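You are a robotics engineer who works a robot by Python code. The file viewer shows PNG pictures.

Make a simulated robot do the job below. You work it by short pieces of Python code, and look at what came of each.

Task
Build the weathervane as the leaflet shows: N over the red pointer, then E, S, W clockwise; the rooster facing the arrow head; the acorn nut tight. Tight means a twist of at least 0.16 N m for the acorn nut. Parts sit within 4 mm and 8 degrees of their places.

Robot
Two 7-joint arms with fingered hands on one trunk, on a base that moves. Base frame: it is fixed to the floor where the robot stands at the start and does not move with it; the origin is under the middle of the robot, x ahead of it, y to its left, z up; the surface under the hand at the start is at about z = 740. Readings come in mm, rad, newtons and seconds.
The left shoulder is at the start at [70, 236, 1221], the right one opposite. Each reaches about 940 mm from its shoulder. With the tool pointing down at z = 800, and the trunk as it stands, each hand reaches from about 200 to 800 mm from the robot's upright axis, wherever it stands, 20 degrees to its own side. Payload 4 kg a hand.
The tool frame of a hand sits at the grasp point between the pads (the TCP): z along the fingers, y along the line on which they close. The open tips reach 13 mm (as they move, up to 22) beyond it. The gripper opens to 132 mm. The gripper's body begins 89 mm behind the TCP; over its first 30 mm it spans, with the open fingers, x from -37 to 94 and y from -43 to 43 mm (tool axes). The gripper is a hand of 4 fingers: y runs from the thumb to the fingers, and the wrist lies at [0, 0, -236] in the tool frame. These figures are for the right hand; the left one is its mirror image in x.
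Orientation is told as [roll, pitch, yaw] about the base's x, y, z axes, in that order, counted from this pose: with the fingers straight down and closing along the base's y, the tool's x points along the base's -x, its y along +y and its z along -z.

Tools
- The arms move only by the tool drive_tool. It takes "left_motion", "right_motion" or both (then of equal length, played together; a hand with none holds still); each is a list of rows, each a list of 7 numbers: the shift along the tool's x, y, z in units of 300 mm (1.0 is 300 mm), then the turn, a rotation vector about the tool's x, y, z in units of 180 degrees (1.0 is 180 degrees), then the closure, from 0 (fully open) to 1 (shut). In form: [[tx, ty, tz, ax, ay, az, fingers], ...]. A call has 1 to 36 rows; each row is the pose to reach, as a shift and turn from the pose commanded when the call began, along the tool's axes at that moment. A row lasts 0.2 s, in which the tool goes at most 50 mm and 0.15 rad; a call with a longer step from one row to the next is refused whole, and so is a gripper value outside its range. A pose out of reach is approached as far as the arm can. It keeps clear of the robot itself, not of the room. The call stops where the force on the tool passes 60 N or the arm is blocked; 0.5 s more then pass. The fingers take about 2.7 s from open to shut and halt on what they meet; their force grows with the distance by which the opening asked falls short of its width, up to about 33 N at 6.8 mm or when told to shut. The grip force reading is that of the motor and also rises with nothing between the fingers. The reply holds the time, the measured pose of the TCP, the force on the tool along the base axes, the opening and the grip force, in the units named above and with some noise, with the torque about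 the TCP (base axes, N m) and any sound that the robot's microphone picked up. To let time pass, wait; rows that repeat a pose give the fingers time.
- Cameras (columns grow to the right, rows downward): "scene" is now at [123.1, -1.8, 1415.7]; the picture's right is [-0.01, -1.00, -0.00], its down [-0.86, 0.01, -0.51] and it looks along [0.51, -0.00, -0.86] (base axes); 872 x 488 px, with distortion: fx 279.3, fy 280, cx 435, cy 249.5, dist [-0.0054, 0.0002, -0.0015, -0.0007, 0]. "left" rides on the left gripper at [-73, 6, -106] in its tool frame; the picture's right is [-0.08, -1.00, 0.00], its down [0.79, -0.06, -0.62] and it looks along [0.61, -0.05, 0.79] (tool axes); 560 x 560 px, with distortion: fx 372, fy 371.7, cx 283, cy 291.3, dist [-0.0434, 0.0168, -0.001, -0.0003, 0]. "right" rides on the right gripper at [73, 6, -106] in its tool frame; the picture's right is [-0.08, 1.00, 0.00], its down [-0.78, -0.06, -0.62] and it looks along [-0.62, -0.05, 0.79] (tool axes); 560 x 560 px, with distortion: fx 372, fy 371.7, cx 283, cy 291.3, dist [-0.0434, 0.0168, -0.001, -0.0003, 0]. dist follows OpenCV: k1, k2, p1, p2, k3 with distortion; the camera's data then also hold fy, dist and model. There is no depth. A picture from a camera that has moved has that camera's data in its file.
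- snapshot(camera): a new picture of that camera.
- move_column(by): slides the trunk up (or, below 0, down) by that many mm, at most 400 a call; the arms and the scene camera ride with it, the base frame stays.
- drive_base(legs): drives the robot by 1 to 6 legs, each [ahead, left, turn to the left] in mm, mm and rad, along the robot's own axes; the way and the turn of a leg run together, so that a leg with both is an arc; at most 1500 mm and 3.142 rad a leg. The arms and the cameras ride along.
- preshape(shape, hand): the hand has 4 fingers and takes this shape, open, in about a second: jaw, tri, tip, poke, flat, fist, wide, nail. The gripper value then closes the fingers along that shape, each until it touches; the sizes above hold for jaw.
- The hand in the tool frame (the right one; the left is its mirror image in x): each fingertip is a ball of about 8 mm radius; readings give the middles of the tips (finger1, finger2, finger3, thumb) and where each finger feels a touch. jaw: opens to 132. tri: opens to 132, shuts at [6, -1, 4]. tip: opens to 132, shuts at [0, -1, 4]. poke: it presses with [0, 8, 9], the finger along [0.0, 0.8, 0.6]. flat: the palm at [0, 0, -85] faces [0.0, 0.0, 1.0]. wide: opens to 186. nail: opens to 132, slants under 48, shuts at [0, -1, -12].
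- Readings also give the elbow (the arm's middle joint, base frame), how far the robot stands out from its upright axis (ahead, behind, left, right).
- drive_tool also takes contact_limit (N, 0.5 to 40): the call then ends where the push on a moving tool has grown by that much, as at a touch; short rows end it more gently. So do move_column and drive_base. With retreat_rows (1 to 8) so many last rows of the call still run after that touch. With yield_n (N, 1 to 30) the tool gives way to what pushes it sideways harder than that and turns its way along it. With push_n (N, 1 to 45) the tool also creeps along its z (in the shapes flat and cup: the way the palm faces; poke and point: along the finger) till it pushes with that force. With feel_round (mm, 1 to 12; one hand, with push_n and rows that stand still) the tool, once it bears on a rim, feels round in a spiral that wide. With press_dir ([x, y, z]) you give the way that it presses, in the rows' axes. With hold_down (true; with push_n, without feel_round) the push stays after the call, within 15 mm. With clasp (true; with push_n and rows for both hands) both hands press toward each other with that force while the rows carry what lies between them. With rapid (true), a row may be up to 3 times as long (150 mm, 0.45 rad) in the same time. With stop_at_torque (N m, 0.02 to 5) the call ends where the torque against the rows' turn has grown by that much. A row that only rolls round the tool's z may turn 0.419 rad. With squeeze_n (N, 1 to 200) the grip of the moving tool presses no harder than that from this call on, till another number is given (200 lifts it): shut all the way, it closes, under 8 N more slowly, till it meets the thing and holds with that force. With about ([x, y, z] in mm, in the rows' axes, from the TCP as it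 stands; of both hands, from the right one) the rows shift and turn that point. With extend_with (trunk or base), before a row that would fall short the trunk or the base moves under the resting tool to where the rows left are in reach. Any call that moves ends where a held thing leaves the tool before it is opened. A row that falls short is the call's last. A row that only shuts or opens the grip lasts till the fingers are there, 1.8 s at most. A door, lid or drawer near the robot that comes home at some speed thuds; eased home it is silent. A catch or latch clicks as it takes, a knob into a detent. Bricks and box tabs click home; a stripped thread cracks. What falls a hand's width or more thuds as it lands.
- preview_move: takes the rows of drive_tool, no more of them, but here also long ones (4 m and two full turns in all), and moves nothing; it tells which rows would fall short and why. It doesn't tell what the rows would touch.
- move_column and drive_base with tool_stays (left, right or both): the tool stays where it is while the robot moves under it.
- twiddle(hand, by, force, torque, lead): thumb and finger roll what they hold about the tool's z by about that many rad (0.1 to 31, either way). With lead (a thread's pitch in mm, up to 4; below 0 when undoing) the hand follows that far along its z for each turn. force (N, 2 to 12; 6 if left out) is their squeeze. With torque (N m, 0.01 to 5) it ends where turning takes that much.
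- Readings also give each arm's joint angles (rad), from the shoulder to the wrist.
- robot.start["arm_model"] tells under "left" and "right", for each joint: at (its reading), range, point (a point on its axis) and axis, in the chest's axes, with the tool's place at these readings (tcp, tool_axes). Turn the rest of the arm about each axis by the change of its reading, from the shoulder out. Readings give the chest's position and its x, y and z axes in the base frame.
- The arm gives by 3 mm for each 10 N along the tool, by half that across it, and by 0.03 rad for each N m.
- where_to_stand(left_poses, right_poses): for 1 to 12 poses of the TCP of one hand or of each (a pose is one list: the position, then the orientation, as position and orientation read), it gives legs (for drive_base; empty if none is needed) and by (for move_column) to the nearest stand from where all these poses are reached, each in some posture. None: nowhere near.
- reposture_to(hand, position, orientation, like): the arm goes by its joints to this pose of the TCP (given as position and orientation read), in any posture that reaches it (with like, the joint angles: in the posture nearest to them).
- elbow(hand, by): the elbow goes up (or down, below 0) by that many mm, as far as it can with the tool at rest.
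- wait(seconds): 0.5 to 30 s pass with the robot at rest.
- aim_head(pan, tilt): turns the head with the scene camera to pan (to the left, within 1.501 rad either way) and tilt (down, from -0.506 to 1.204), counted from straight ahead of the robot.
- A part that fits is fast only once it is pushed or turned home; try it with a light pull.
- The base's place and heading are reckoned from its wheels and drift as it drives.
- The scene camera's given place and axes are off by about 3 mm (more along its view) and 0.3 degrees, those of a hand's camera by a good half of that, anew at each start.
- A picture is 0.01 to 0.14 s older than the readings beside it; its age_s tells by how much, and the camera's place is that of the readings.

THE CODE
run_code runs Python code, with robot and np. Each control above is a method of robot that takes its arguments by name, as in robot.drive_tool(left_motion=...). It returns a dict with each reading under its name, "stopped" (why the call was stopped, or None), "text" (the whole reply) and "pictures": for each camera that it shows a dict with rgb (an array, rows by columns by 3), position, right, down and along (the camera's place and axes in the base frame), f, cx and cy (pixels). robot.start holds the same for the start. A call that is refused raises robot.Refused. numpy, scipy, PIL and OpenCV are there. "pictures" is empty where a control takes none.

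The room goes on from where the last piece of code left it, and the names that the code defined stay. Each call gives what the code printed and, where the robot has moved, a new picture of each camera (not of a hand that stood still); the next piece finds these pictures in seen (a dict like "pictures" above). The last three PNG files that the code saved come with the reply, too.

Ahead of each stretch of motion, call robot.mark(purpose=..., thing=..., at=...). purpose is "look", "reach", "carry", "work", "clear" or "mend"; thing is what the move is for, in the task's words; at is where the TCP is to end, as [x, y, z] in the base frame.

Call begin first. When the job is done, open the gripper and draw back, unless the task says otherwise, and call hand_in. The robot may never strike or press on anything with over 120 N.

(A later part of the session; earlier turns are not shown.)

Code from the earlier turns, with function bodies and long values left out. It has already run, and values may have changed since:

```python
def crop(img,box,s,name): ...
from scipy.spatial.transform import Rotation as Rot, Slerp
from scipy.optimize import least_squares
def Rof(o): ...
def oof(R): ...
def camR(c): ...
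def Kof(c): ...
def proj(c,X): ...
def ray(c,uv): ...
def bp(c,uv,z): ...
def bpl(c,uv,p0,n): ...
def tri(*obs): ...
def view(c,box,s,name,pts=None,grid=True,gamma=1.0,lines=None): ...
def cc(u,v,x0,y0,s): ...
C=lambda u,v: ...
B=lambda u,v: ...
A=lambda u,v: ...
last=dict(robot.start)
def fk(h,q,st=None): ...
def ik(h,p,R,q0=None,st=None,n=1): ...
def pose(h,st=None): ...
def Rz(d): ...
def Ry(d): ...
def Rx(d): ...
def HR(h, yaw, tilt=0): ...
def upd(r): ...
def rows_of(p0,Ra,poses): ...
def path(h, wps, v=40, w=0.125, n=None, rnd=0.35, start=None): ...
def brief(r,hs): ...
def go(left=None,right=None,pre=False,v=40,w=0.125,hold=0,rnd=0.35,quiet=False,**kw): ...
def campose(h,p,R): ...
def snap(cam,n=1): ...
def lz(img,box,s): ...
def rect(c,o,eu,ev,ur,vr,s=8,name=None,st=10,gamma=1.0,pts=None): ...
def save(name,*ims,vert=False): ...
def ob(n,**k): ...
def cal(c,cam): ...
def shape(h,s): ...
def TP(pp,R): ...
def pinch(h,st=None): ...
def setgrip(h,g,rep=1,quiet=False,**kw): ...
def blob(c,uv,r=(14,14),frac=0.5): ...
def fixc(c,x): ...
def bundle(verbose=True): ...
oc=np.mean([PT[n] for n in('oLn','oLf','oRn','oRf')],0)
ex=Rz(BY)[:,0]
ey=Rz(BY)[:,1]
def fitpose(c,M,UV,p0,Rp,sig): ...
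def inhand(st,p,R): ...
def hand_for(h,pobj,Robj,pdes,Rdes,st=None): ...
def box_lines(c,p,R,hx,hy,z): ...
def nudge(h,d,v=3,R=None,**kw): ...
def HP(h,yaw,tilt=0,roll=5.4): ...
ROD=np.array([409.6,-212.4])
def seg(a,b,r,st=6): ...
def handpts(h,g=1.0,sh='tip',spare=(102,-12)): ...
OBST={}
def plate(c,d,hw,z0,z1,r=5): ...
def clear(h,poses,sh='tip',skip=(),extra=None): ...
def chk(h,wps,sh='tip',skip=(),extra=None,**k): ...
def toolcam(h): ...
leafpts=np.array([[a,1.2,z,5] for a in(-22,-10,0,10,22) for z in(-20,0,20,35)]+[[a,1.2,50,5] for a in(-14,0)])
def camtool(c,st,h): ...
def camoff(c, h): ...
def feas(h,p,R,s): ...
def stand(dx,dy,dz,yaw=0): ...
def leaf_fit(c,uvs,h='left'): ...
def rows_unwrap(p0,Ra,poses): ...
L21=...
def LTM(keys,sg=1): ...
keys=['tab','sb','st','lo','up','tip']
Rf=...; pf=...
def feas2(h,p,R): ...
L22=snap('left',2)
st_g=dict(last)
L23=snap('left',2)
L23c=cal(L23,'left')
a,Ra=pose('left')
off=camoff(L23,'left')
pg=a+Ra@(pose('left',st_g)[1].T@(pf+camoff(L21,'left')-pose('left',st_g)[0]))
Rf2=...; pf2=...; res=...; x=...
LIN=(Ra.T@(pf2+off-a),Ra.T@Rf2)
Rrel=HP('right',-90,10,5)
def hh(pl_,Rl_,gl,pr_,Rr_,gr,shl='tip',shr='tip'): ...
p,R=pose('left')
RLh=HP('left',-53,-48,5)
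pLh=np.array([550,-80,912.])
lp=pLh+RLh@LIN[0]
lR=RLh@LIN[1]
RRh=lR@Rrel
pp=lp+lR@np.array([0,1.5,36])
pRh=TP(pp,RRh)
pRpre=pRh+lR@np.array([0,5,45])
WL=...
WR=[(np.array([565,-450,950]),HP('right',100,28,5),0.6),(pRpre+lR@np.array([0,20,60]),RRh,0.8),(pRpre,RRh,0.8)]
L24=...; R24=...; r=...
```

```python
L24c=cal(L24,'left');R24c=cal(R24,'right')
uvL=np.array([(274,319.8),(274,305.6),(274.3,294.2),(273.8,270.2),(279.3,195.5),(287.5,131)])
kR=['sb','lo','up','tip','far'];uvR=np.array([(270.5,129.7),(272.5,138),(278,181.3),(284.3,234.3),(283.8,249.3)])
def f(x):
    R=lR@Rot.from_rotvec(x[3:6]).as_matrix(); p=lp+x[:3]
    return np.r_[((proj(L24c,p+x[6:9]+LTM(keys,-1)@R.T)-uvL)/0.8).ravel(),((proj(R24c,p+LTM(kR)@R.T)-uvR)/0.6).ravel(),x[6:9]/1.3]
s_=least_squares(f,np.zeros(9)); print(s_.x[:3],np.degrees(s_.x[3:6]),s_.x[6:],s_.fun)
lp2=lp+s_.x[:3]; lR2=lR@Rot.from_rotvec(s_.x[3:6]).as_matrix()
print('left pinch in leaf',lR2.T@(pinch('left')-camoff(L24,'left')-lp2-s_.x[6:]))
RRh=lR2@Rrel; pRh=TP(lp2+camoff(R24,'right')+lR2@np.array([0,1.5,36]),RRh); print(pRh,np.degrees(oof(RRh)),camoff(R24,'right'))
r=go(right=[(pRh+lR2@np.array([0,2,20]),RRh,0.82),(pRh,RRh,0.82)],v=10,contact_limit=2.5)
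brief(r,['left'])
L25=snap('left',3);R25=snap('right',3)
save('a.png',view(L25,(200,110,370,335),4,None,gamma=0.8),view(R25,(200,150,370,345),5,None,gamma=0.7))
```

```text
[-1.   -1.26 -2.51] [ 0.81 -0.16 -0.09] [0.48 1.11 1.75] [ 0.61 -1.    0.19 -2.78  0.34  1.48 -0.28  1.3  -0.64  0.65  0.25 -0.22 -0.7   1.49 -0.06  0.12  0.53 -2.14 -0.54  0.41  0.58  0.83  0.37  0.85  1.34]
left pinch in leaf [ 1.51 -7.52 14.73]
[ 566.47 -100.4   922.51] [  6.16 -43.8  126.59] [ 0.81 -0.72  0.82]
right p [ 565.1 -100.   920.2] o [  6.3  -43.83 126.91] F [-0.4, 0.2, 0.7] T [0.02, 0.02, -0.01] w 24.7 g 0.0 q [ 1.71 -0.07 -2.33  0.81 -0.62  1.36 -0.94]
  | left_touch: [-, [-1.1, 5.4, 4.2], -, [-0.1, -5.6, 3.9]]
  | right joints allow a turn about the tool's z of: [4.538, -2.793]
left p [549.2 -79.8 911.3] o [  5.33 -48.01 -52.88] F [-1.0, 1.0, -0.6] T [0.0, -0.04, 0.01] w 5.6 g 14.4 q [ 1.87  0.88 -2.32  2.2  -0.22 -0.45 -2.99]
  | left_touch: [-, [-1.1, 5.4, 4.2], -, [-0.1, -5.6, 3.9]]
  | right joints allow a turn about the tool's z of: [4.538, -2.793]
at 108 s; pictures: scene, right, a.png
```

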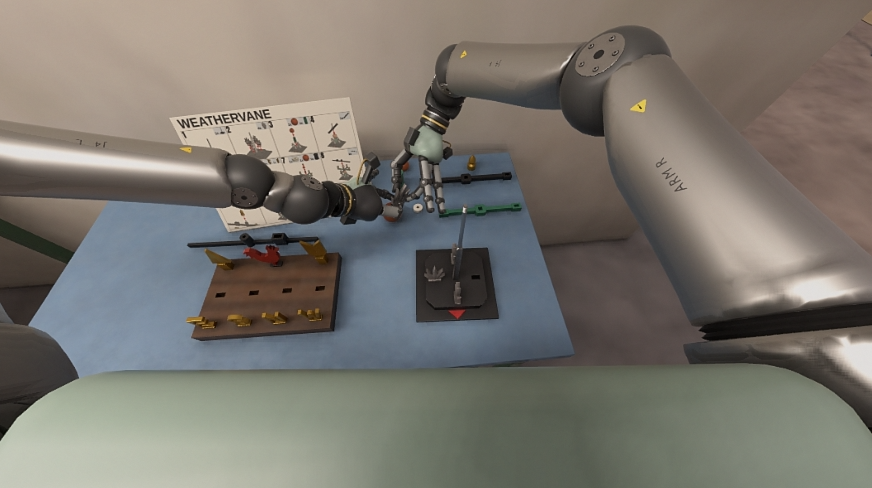

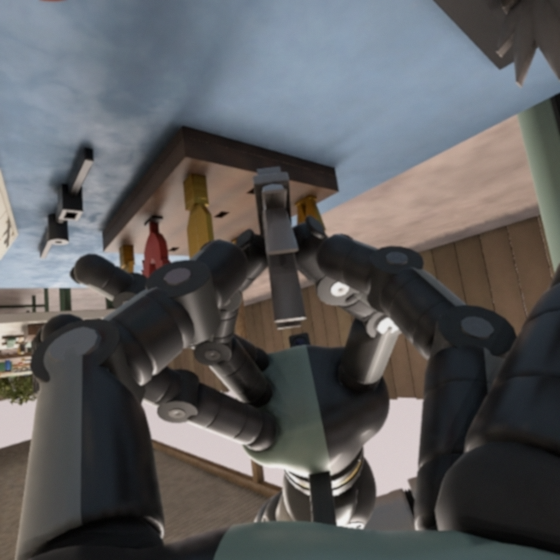

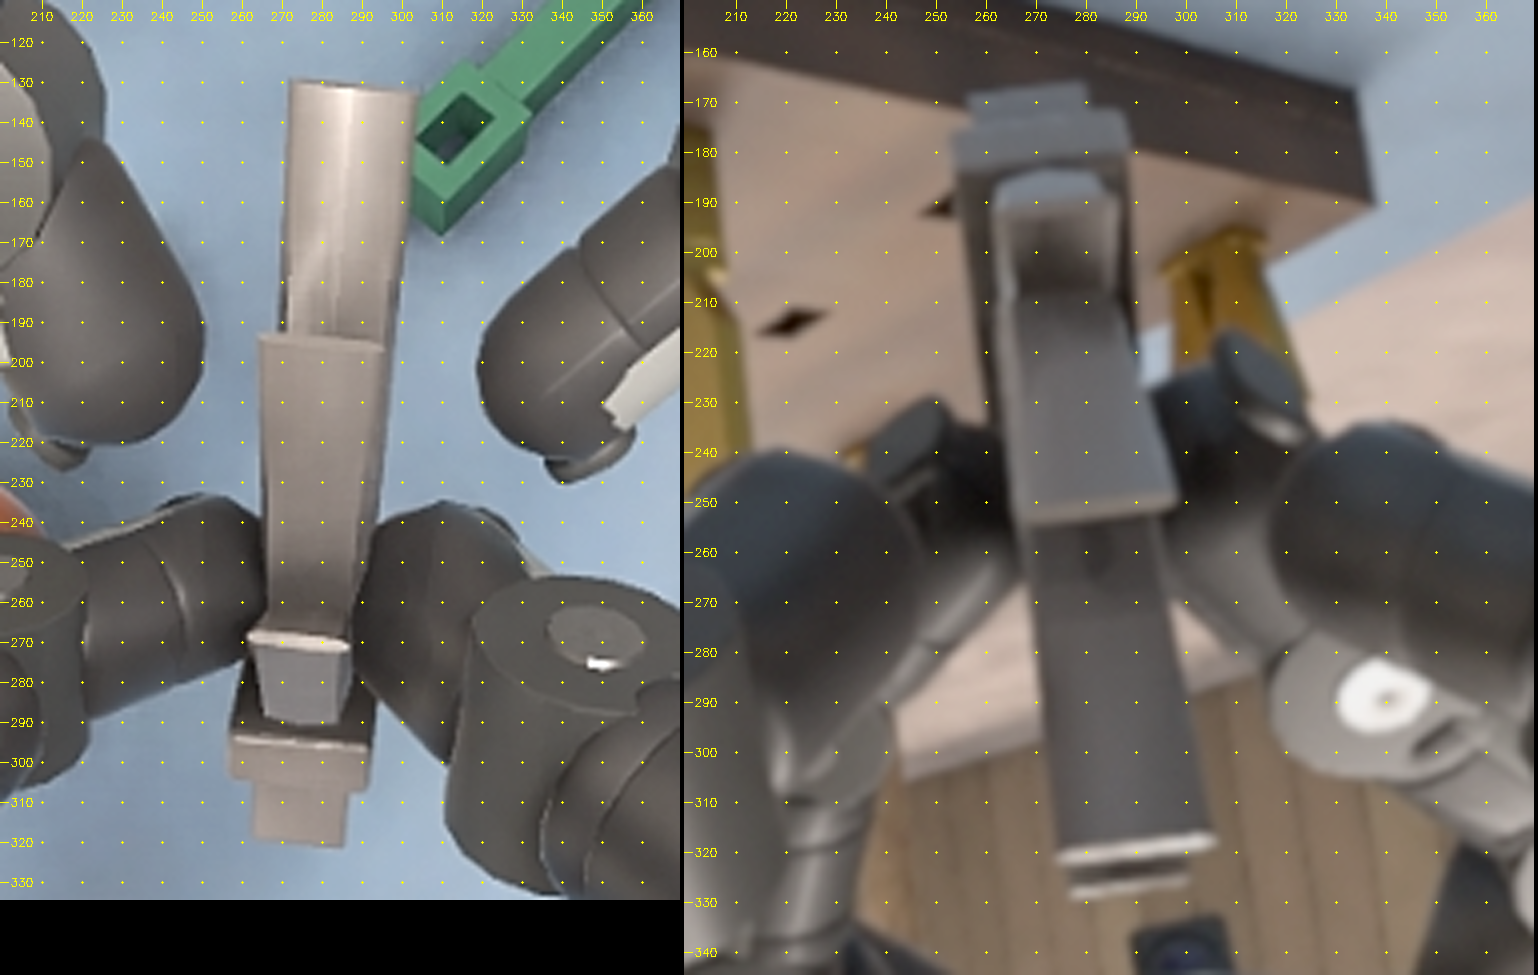

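```python
r=setgrip('right',1.0,squeeze_n=14); brief(r,['left'])
R26=snap('right',2)
ok=r['right_grip_force']>8 and r['right_width']>3
if ok:
    r=setgrip('left',0.8); brief(r,['right'])
    R27=snap('right',3);L27=snap('left',3)
    save('a.png',view(R26,(200,150,370,345),4,None,gamma=0.7),view(R27,(200,150,370,345),4,None,gamma=0.7))
```

```text
right p [ 564.8 -100.4  920.1] o [  6.19 -43.83 126.91] F [-0.3, -1.2, -0.6] T [0.03, 0.05, 0.04] w 6.4 g 14.1 q [ 1.72 -0.07 -2.32  0.82 -0.62  1.36 -0.94]
  | left_touch: [-, [0.0, 5.3, 4.3], -, [0.2, -5.1, 4.4]]
  | right_touch: [-, [0.1, 3.8, 4.6], -, [0.5, -5.8, 3.0]]
  | right joints allow a turn about the tool's z of: [4.538, -2.793]
[[23.2, 91.4, -2.7], [-0.3, 8.3, 4.8], [-22.6, 90.8, -3.0], [0.0, -12.7, 2.7]]
left p [549.5 -80.  911.5] o [  5.33 -48.13 -52.88] F [0.1, 0.8, -0.7] T [0.0, -0.02, 0.0] w 5.6 g 14.2 q [ 1.87  0.88 -2.32  2.2  -0.22 -0.45 -2.99]
  | left_touch: [-, [0.0, 5.3, 4.3], -, [0.2, -5.1, 4.4]]
  | right_touch: [-, [0.1, 3.8, 4.6], -, [0.5, -5.8, 3.0]]
  | right joints allow a turn about the tool's z of: [4.538, -2.793]
left p [549.1 -79.9 911.4] o [  5.27 -48.01 -52.88] F [-0.3, 0.7, -0.2] T [0.02, 0.03, -0.01] w 27.1 g 0.0 q [ 1.87  0.88 -2.32  2.2  -0.22 -0.45 -2.99]
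  | right_touch: [-, [-0.6, 4.5, 4.8], -, [0.0, -5.9, 3.4]]
  | left joints allow a turn about the tool's z of: [0.0, -6.109]
[[-22.5, 97.4, -8.5], [0.2, 21.3, 4.9], [22.8, 95.9, -7.3], [0.7, -21.7, 3.8]]
right p [ 565.  -100.4  920.2] o [  6.19 -43.83 126.91] F [0.5, -0.6, 0.0] T [-0.01, 0.0, 0.02] w 6.4 g 13.7 q [ 1.72 -0.07 -2.33  0.82 -0.62  1.36 -0.94]
  | right_touch: [-, [-0.6, 4.5, 4.8], -, [0.0, -5.9, 3.4]]
  | left joints allow a turn about the tool's z of: [0.0, -6.109]
at 112 s; pictures: scene, right, left, a.png
```

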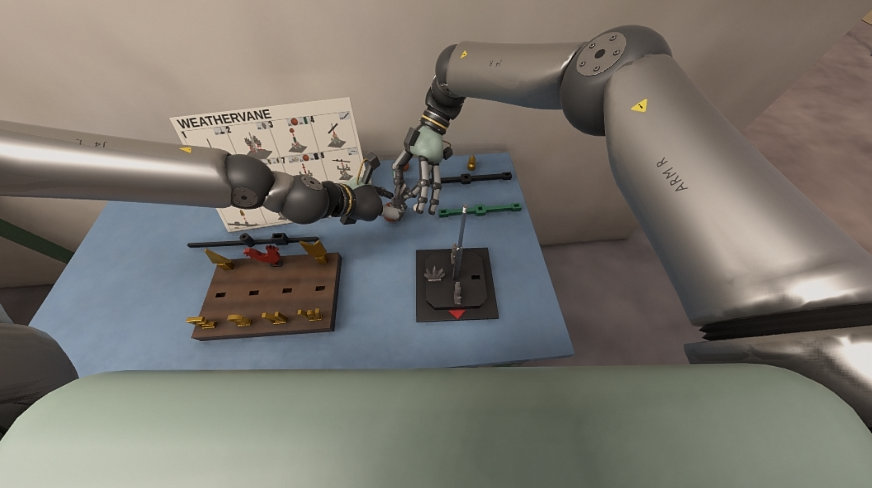

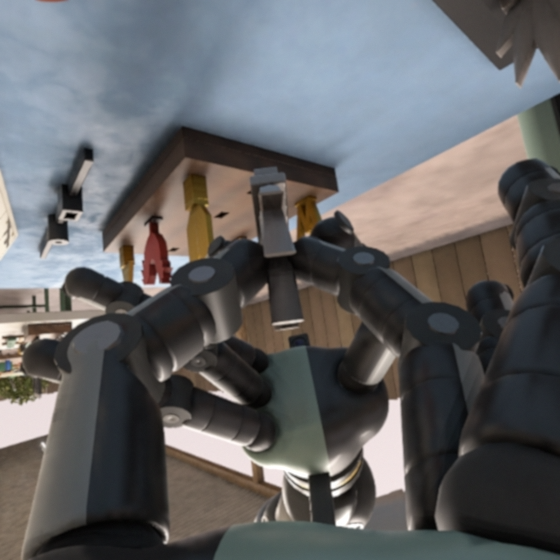

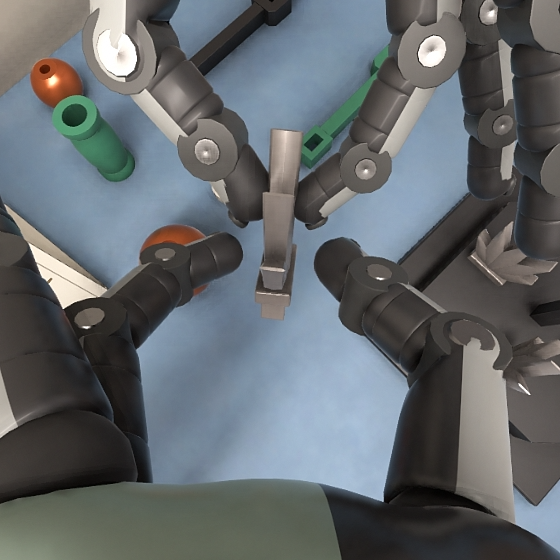

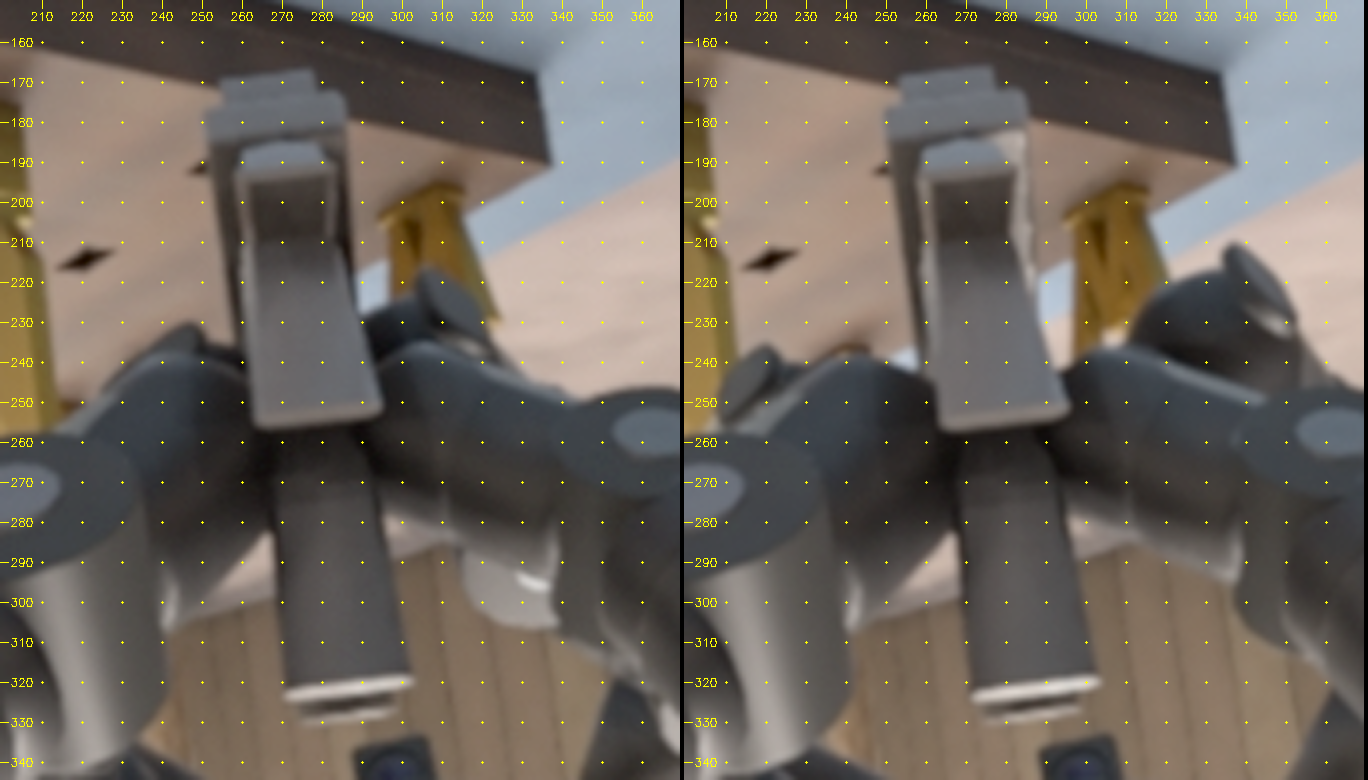

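```python
L27c=cal(L27,'left');R27c=cal(R27,'right')
save('a.png',view(L27,(240,110,320,335),5,None,gamma=0.8),view(R27,(235,155,320,340),6,None,gamma=0.7))
pL,RL=pose('left');pR,RR=pose('right')
Rh=HP('right',88,10,5); tgt=np.r_[ROD-52.2*ey[:2],769.7+47.5+13]+[0.7,0.7,0]
WL=[(pL-RL[:,2]*70,RL,0.8),(np.array([430,70,960]),HP('left',10,-20,5),0.8),(np.array([345,135,915]),HP('left',90,8,5),0.8)]
WR=[(pR+np.array([6,-10,12]),RR,1),(np.array([545,-200,925]),HP('right',112,30,5),1),(np.array([465,-290,895]),HP('right',95,15,5),1),(TP(tgt+[4,-8,38],Rh),Rh,1),(TP(tgt,Rh),Rh,1)]
lp_=leafpts*[-1,1,1,1]
chk('left',WL);chk('right',WR,extra=lp_)
N=max(len(path('left',WL,30,0.11)),len(path('right',WR,30,0.11)))
print([hh(a[0],a[1],0.8,b[0],b[1],0.95)[0] for a,b in zip(path('left',WL,30,0.11,N),path('right',WR,30,0.11,N))][:8])
r=go(left=WL,right=WR,pre=True,v=30,w=0.11)
```

```text
clear {}
clear {'rod': (11, 34), 'leafN': (19, 34)}
[np.float64(15.8), np.float64(41.3), np.float64(69.9), np.float64(90.4), np.float64(107.4), np.float64(123.3), np.float64(139.5), np.float64(154.2)]
28 rows: left hand would fall short: row 11 (row 11: joint 4, 5 at its end (1 is at the shoulder); short by 8.0 mm and 0.052 rad; another posture of the arm reaches the last pose; with extend_with the robot looks for a place from which the rows are in reach)
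left fingertips at the last pose, as now bent (base frame): [[250.0, 162.0, 928.0], [325.0, 136.0, 912.0], [251.0, 116.0, 933.0], [368.0, 136.0, 909.0]]
right fingertips at the last pose, as now bent (base frame): [[331.0, -284.0, 833.0], [399.0, -263.0, 831.0], [333.0, -239.0, 841.0], [421.0, -263.0, 831.0]]
at 112 s; pictures: scene, a.png
```

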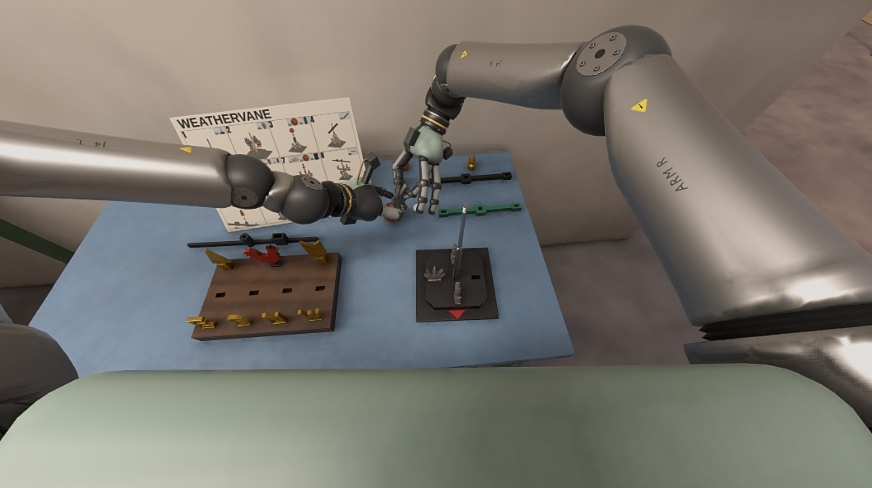

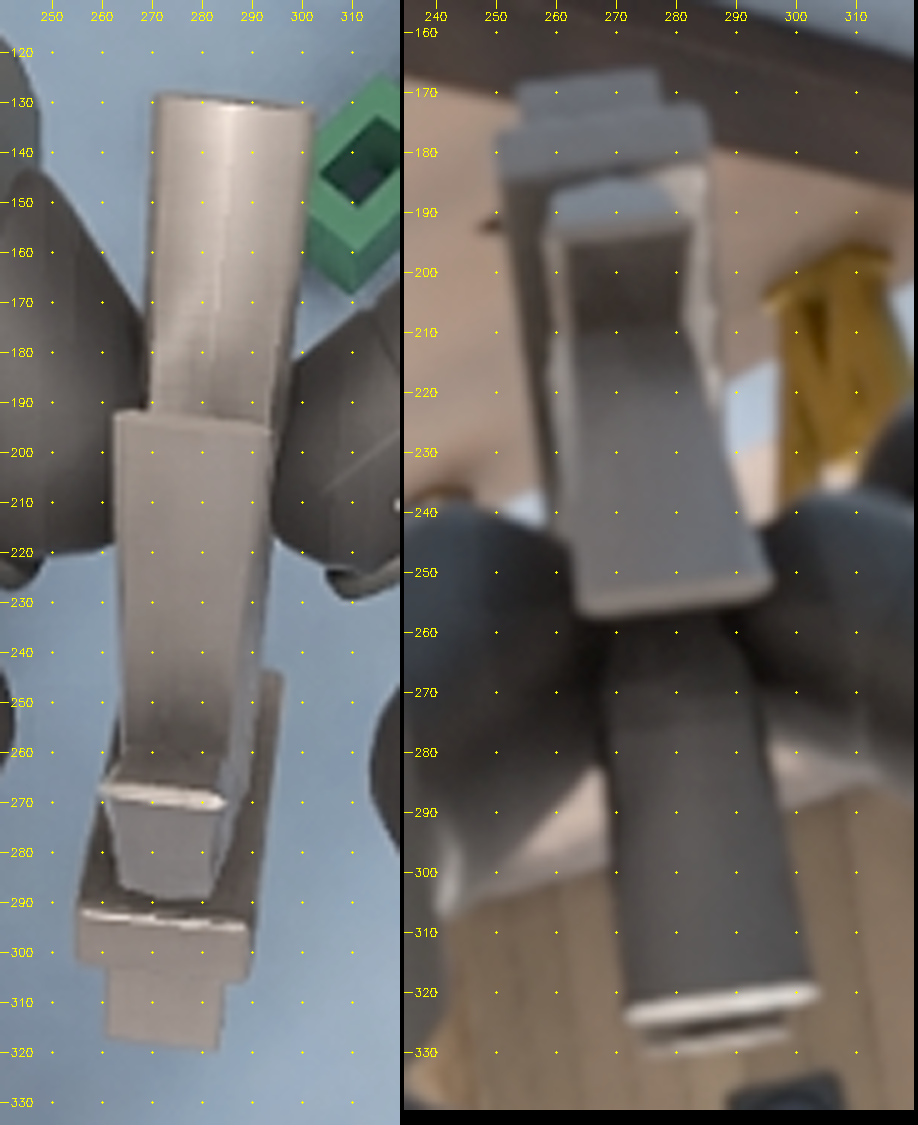

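```python
uvL=np.array([(271.8,318.2),(272,304),(272.3,293.5),(272.2,268.8),(278,193.8),(286.3,129.8)])
kR=['tab','sb','lo','up','tip','far'];uvR=np.array([(265.2,167.1),(267.5,173.1),(271,192.8),(279.7,254.7),(287.6,321.8),(286.8,328.3)])
def f(x):
    R=lR2@Rot.from_rotvec(x[3:6]).as_matrix(); p=lp2+x[:3]
    return np.r_[((proj(L27c,p+x[6:9]+LTM(keys,-1)@R.T)-uvL)/0.8).ravel(),((proj(R27c,p+LTM(kR)@R.T)-uvR)/0.6).ravel(),x[6:9]/1.3]
s_=least_squares(f,np.zeros(9)); print(s_.x[:3],np.degrees(s_.x[3:6]),s_.x[6:],s_.fun)
lp3=lp2+s_.x[:3]; lR3=lR2@Rot.from_rotvec(s_.x[3:6]).as_matrix()
print('pinch in leaf',lR3.T@(pinch('right')-camoff(R27,'right')-lp3))
def incam(c,p,R): M=camR(c); return M.T@(p-c['position']),M.T@R
def outcam(c,pr): M=camR(c); return c['position']+M@pr[0],M@pr[1]
LCAM=incam(R27c,lp3,lR3)
a,Ra=hand_for('right',lp3+camoff(R27,'right'),lR3,np.r_[tgt[:2],769.7+16+13],Rz(178)); print(a,np.degrees(oof(Ra)))
WL=[(pL-RL[:,2]*60,RL,0.8),(np.array([490,60,950]),HP('left',5,-15,5),0.8),(np.array([375,135,915]),HP('left',90,8,5),0.8)]
WR=[(pR+np.array([6,-10,12]),RR,1),(np.array([545,-200,925]),HP('right',112,30,5),1),(np.array([465,-290,895]),HP('right',95,15,5),1),(a+[4,-8,38],Ra,1),(a,Ra,1)]
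r=go(left=WL,right=WR,pre=True,v=30,w=0.11)
if 'fall short' not in r['text']:
    robot.mark(purpose='carry',thing='leaf',at=list(a))
    r=go(left=WL,right=WR,v=30,w=0.11)
    R28=snap('right',4);R28c=cal(R28,'right')
    view(R28,(235,130,320,340),6,'a.png',gamma=0.6)
    rect(R28c,oc,-ex,-ey,(-80,80),(30,80),8,'b.png',gamma=0.6,st=5);
```

```text
[ 2.19  0.66 -0.4 ] [0.17 0.43 0.4 ] [-0.57  0.87  2.09] [ 0.65 -0.83  0.21 -2.57  0.41  0.57 -0.3   1.32 -0.64  1.13  0.04 -0.38  0.19 -0.6  -0.58  3.09 -0.19 -1.31  0.23 -1.21  0.21  0.45  0.08  0.34 -0.44  0.67
  1.61]
pinch in leaf [-1.52  1.21 34.51]
[ 408.2  -265.91  837.07] [  5.66 -10.19  87.76]
28 rows: every row is in reach
left fingertips at the last pose, as now bent (base frame): [[280.0, 162.0, 928.0], [355.0, 136.0, 912.0], [281.0, 116.0, 933.0], [398.0, 135.0, 909.0]]
right fingertips at the last pose, as now bent (base frame): [[330.0, -285.0, 837.0], [398.0, -264.0, 834.0], [332.0, -240.0, 845.0], [421.0, -265.0, 834.0]]
left p [377.3 134.3 915.8] o [ 4.76  8.08 89.78] F [-0.5, 0.1, 0.5] T [-0.02, -0.02, 0.0] w 27.1 g 0.1 q [ 2.11  1.23 -2.17  2.32 -1.29  0.2  -0.45]
right p [ 407.4 -266.   837.5] o [  5.5  -10.26  87.89] F [0.7, 0.1, -1.5] T [-0.03, 0.05, -0.01] w 6.4 g 13.8 q [ 1.83  0.55 -2.16  2.05 -0.91  0.12 -0.17]
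  | right_touch: [-, [0.1, 3.4, 3.7], -, [0.4, -6.0, 3.1]]
  | left joints allow a turn about the tool's z of: [2.443, -3.491]
  | right joints allow a turn about the tool's z of: [3.316, -2.967]
at 118 s; pictures: scene, right, left, a.png, b.png
```

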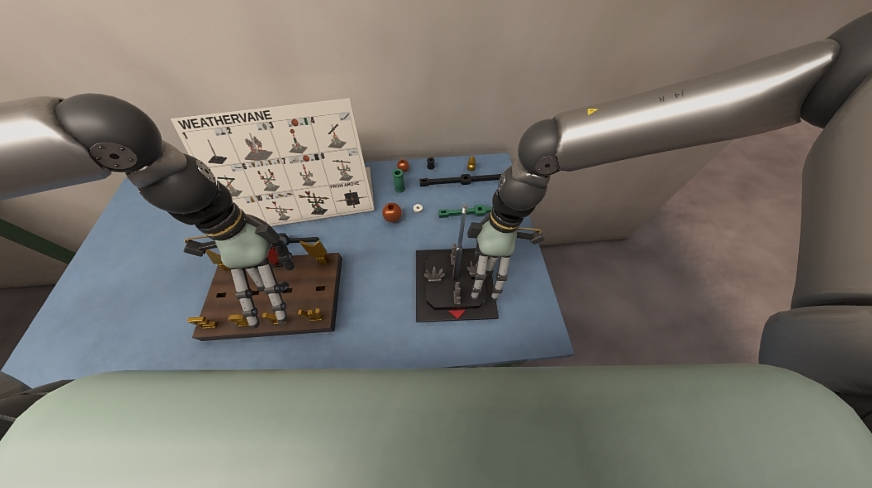

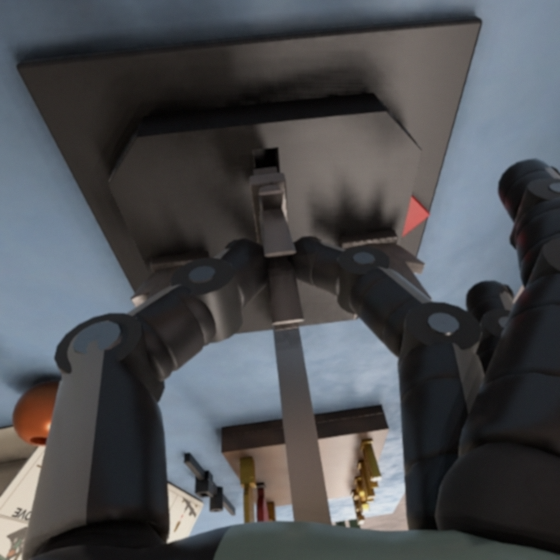

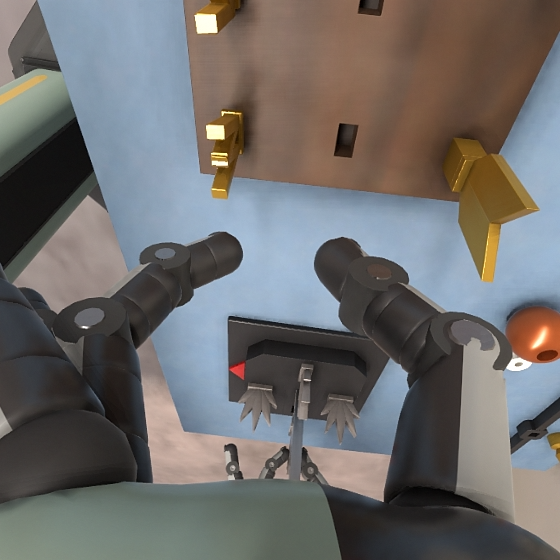

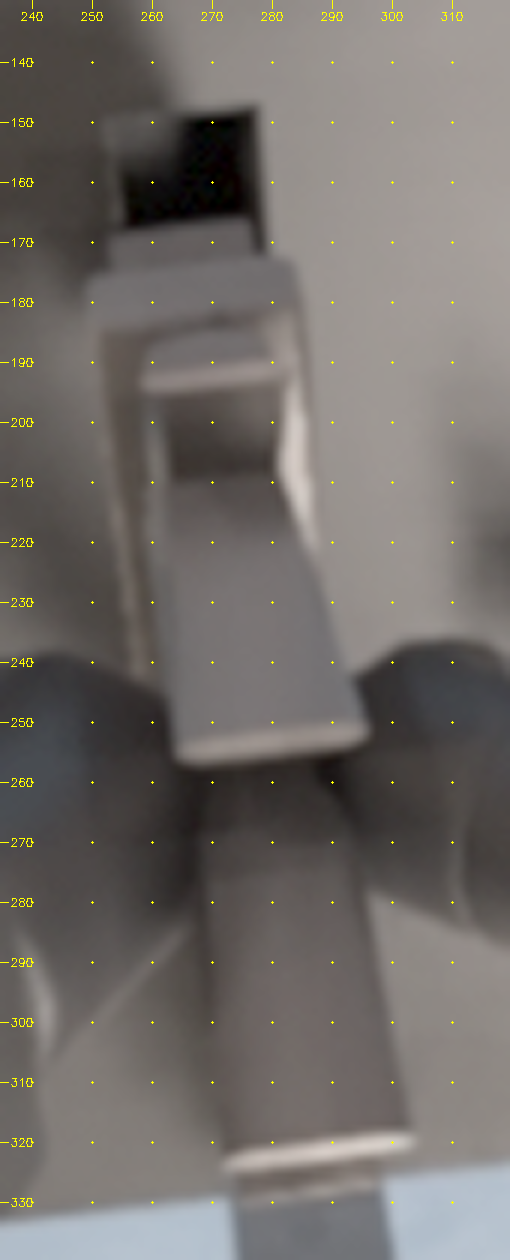

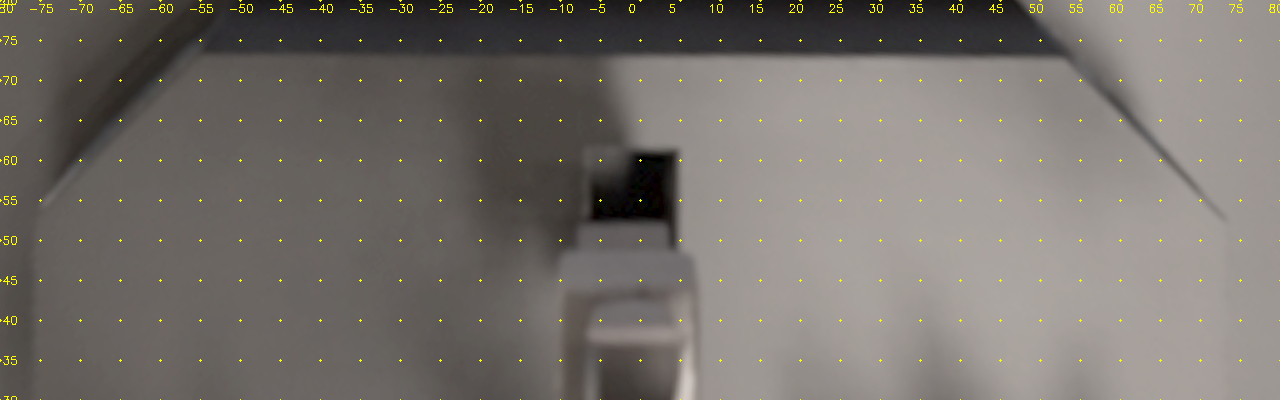

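```python
pl,Rl=outcam(R28c,LCAM); sl=oc+1.0*ex-50.9*ey
print(pl+Rl@np.array([0,0,-16]),sl,Rot.from_matrix(Rl).as_euler('xyz',degrees=True),camoff(R28,'right'))
a,Ra=hand_for('right',pl+Rl@np.array([0,0,-16]),Rl,sl+[0,0,2.5],Rz(178)); print(a,np.degrees(oof(Ra)))
r=go(right=[(a,Ra,1)],v=5,w=0.04,contact_limit=3)
R29=snap('right',4);R29c=cal(R29,'right');S29=snap('scene',6)
pl,Rl=outcam(R29c,LCAM);print(pl+Rl@np.array([0,0,-16]))
save('a.png',view(R29,(235,150,300,200),12,None,gamma=0.6),view(S29,(455,255,500,290),14,None,gamma=0.7))
```

```text
[ 409.36 -262.98  783.98] [ 408.42 -263.45  769.71] [ -0.03   0.26 178.21] [-1.35 -1.01 -0.91]
[ 406.69 -266.44  825.74] [  5.77 -10.22  87.63]
right p [ 407.9 -265.7  827. ] o [  5.44 -10.2   87.38] F [0.2, -1.4, -0.2] T [-0.02, -0.01, -0.04] w 6.4 g 14.2 q [ 1.81  0.55 -2.17  2.04 -0.9   0.1  -0.17]
  | right_touch: [-, [-0.3, 3.8, 5.2], -, [-0.7, -5.9, 2.5]]
  | right joints allow a turn about the tool's z of: [3.316, -2.967]
[ 408.77 -263.12  772.93]
at 119 s; pictures: scene, right, a.png
```

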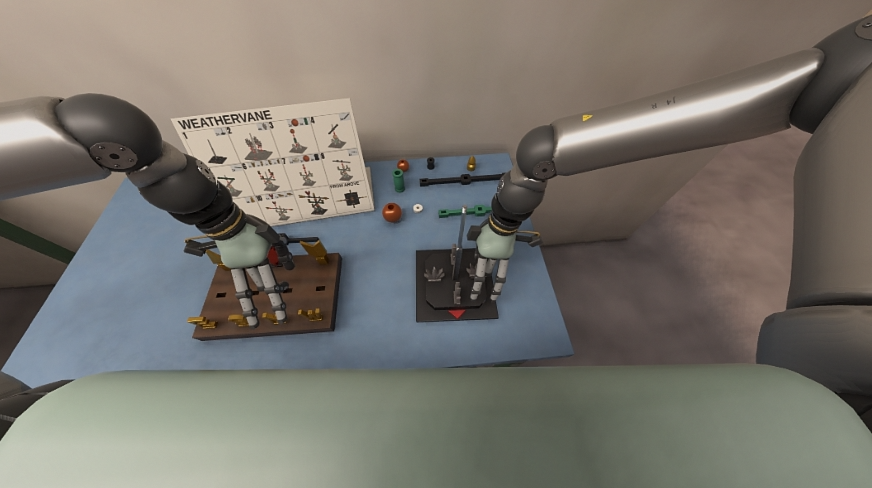

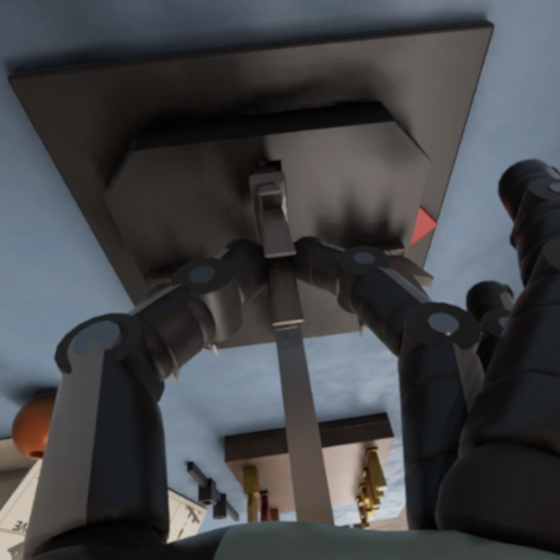

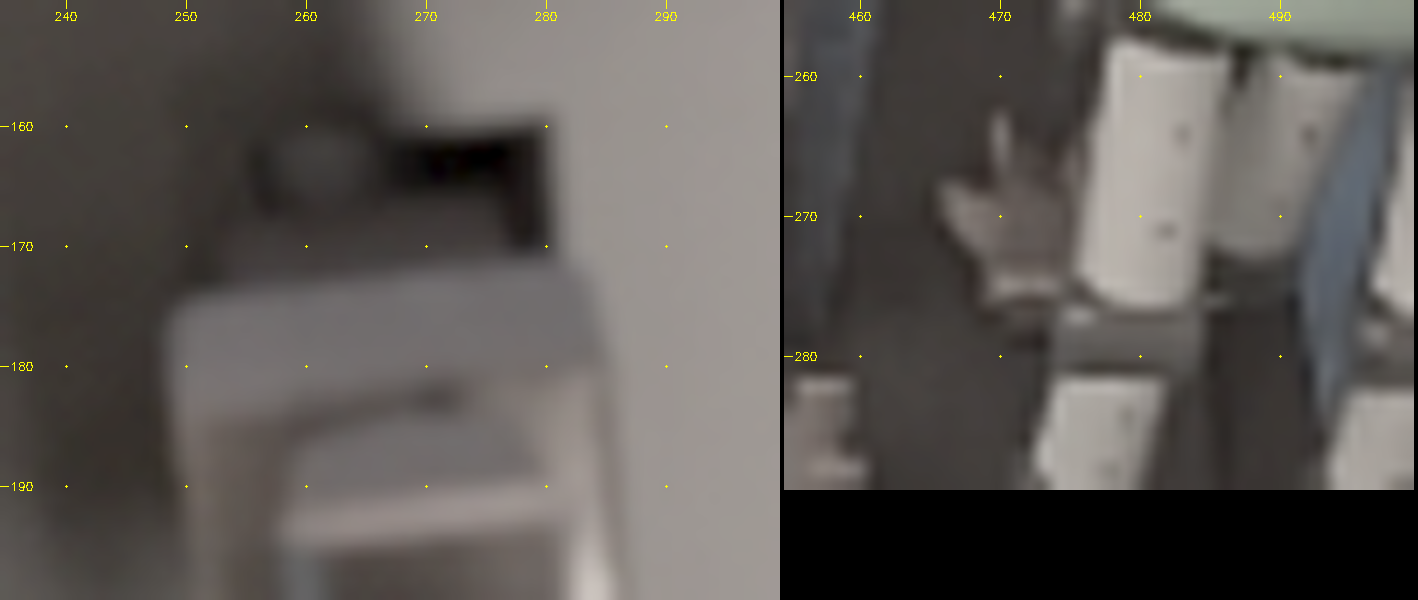

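```python
se=(bp(R29c,(255,161.2),769.7)+bp(R29c,(280.5,159.2),769.7))/2
for z in(772,773,774): print(z,bp(R29c,(264.8,166.9),z)-se)
d=se+0.5*ey-bp(R29c,(264.8,166.9),773); d[2]=0; d[1]*=0.7; print(d)
p,R=pose('right')
r=go(right=[(p+d+[0,0,-0.8],R,1),(p+d+[0,0,-24],R,1)],v=2.5,rnd=0.1,contact_limit=5)
```

```text
772 [1.7  1.63 2.3 ]
773 [1.69 1.07 3.3 ]
774 [1.69 0.5  4.3 ]
[-1.67 -0.4   0.  ]
right p [ 407.  -267.4  809.9] o [  5.44 -10.2   87.38] F [0.1, 0.4, -0.1] T [-0.03, 0.03, 0.05] w 7.0 g 14.2 q [ 1.77  0.55 -2.18  2.02 -0.89  0.07 -0.19]
STOPPED stopped in row 10 (right hand): the force on the tool changed by as much as was asked; the commanded pose now lies on the row's line, as far along as the tool got
  | right_touch: [-, [-0.2, 4.0, 3.5], -, [0.4, -6.5, 3.5]]
  | right joints allow a turn about the tool's z of: [3.316, -2.967]
  | stopped in row 10 (right hand): the force on the tool changed by as much as was asked; the commanded pose now lies on the row's line, as far along as the tool got
at 122 s; pictures: scene, right
```

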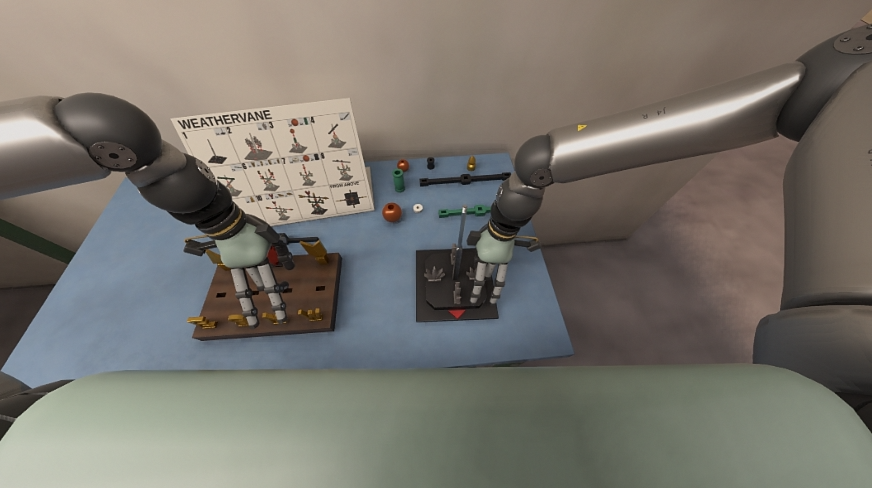

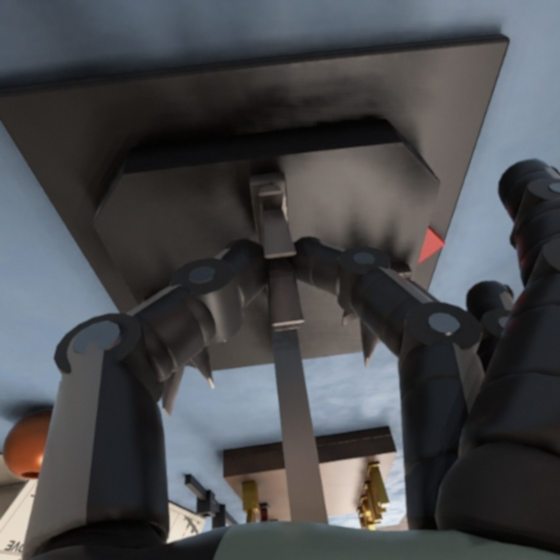

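```python
R30=snap('right',2);pl,Rl=outcam(cal(R30,'right'),LCAM);print('shoulder',pl)
robot.mark(purpose='clear',thing='leaf',at=list(pose('right')[0]+[0,-10,55]))
r=setgrip('right',0.8,quiet=True)
OBST['leafR']=plate(ROD-52*ey[:2],ey,24,770,830); OBST.pop('l1',None)
S30=snap('scene',8);S30c=cal(S30,'scene');L30=snap('left',4);L30c=cal(L30,'left')
save('a.png',view(L24,(20,0,260,300),4,None,gamma=0.8))
save('b.png',view(S30,(375,150,450,230),10,None,gamma=0.8),view(L30,(490,295,560,380),8,None,gamma=0.8))
```

```text
shoulder [ 406.85 -264.84  773.5 ]
at 123 s; pictures: scene, right, a.png, b.png
```

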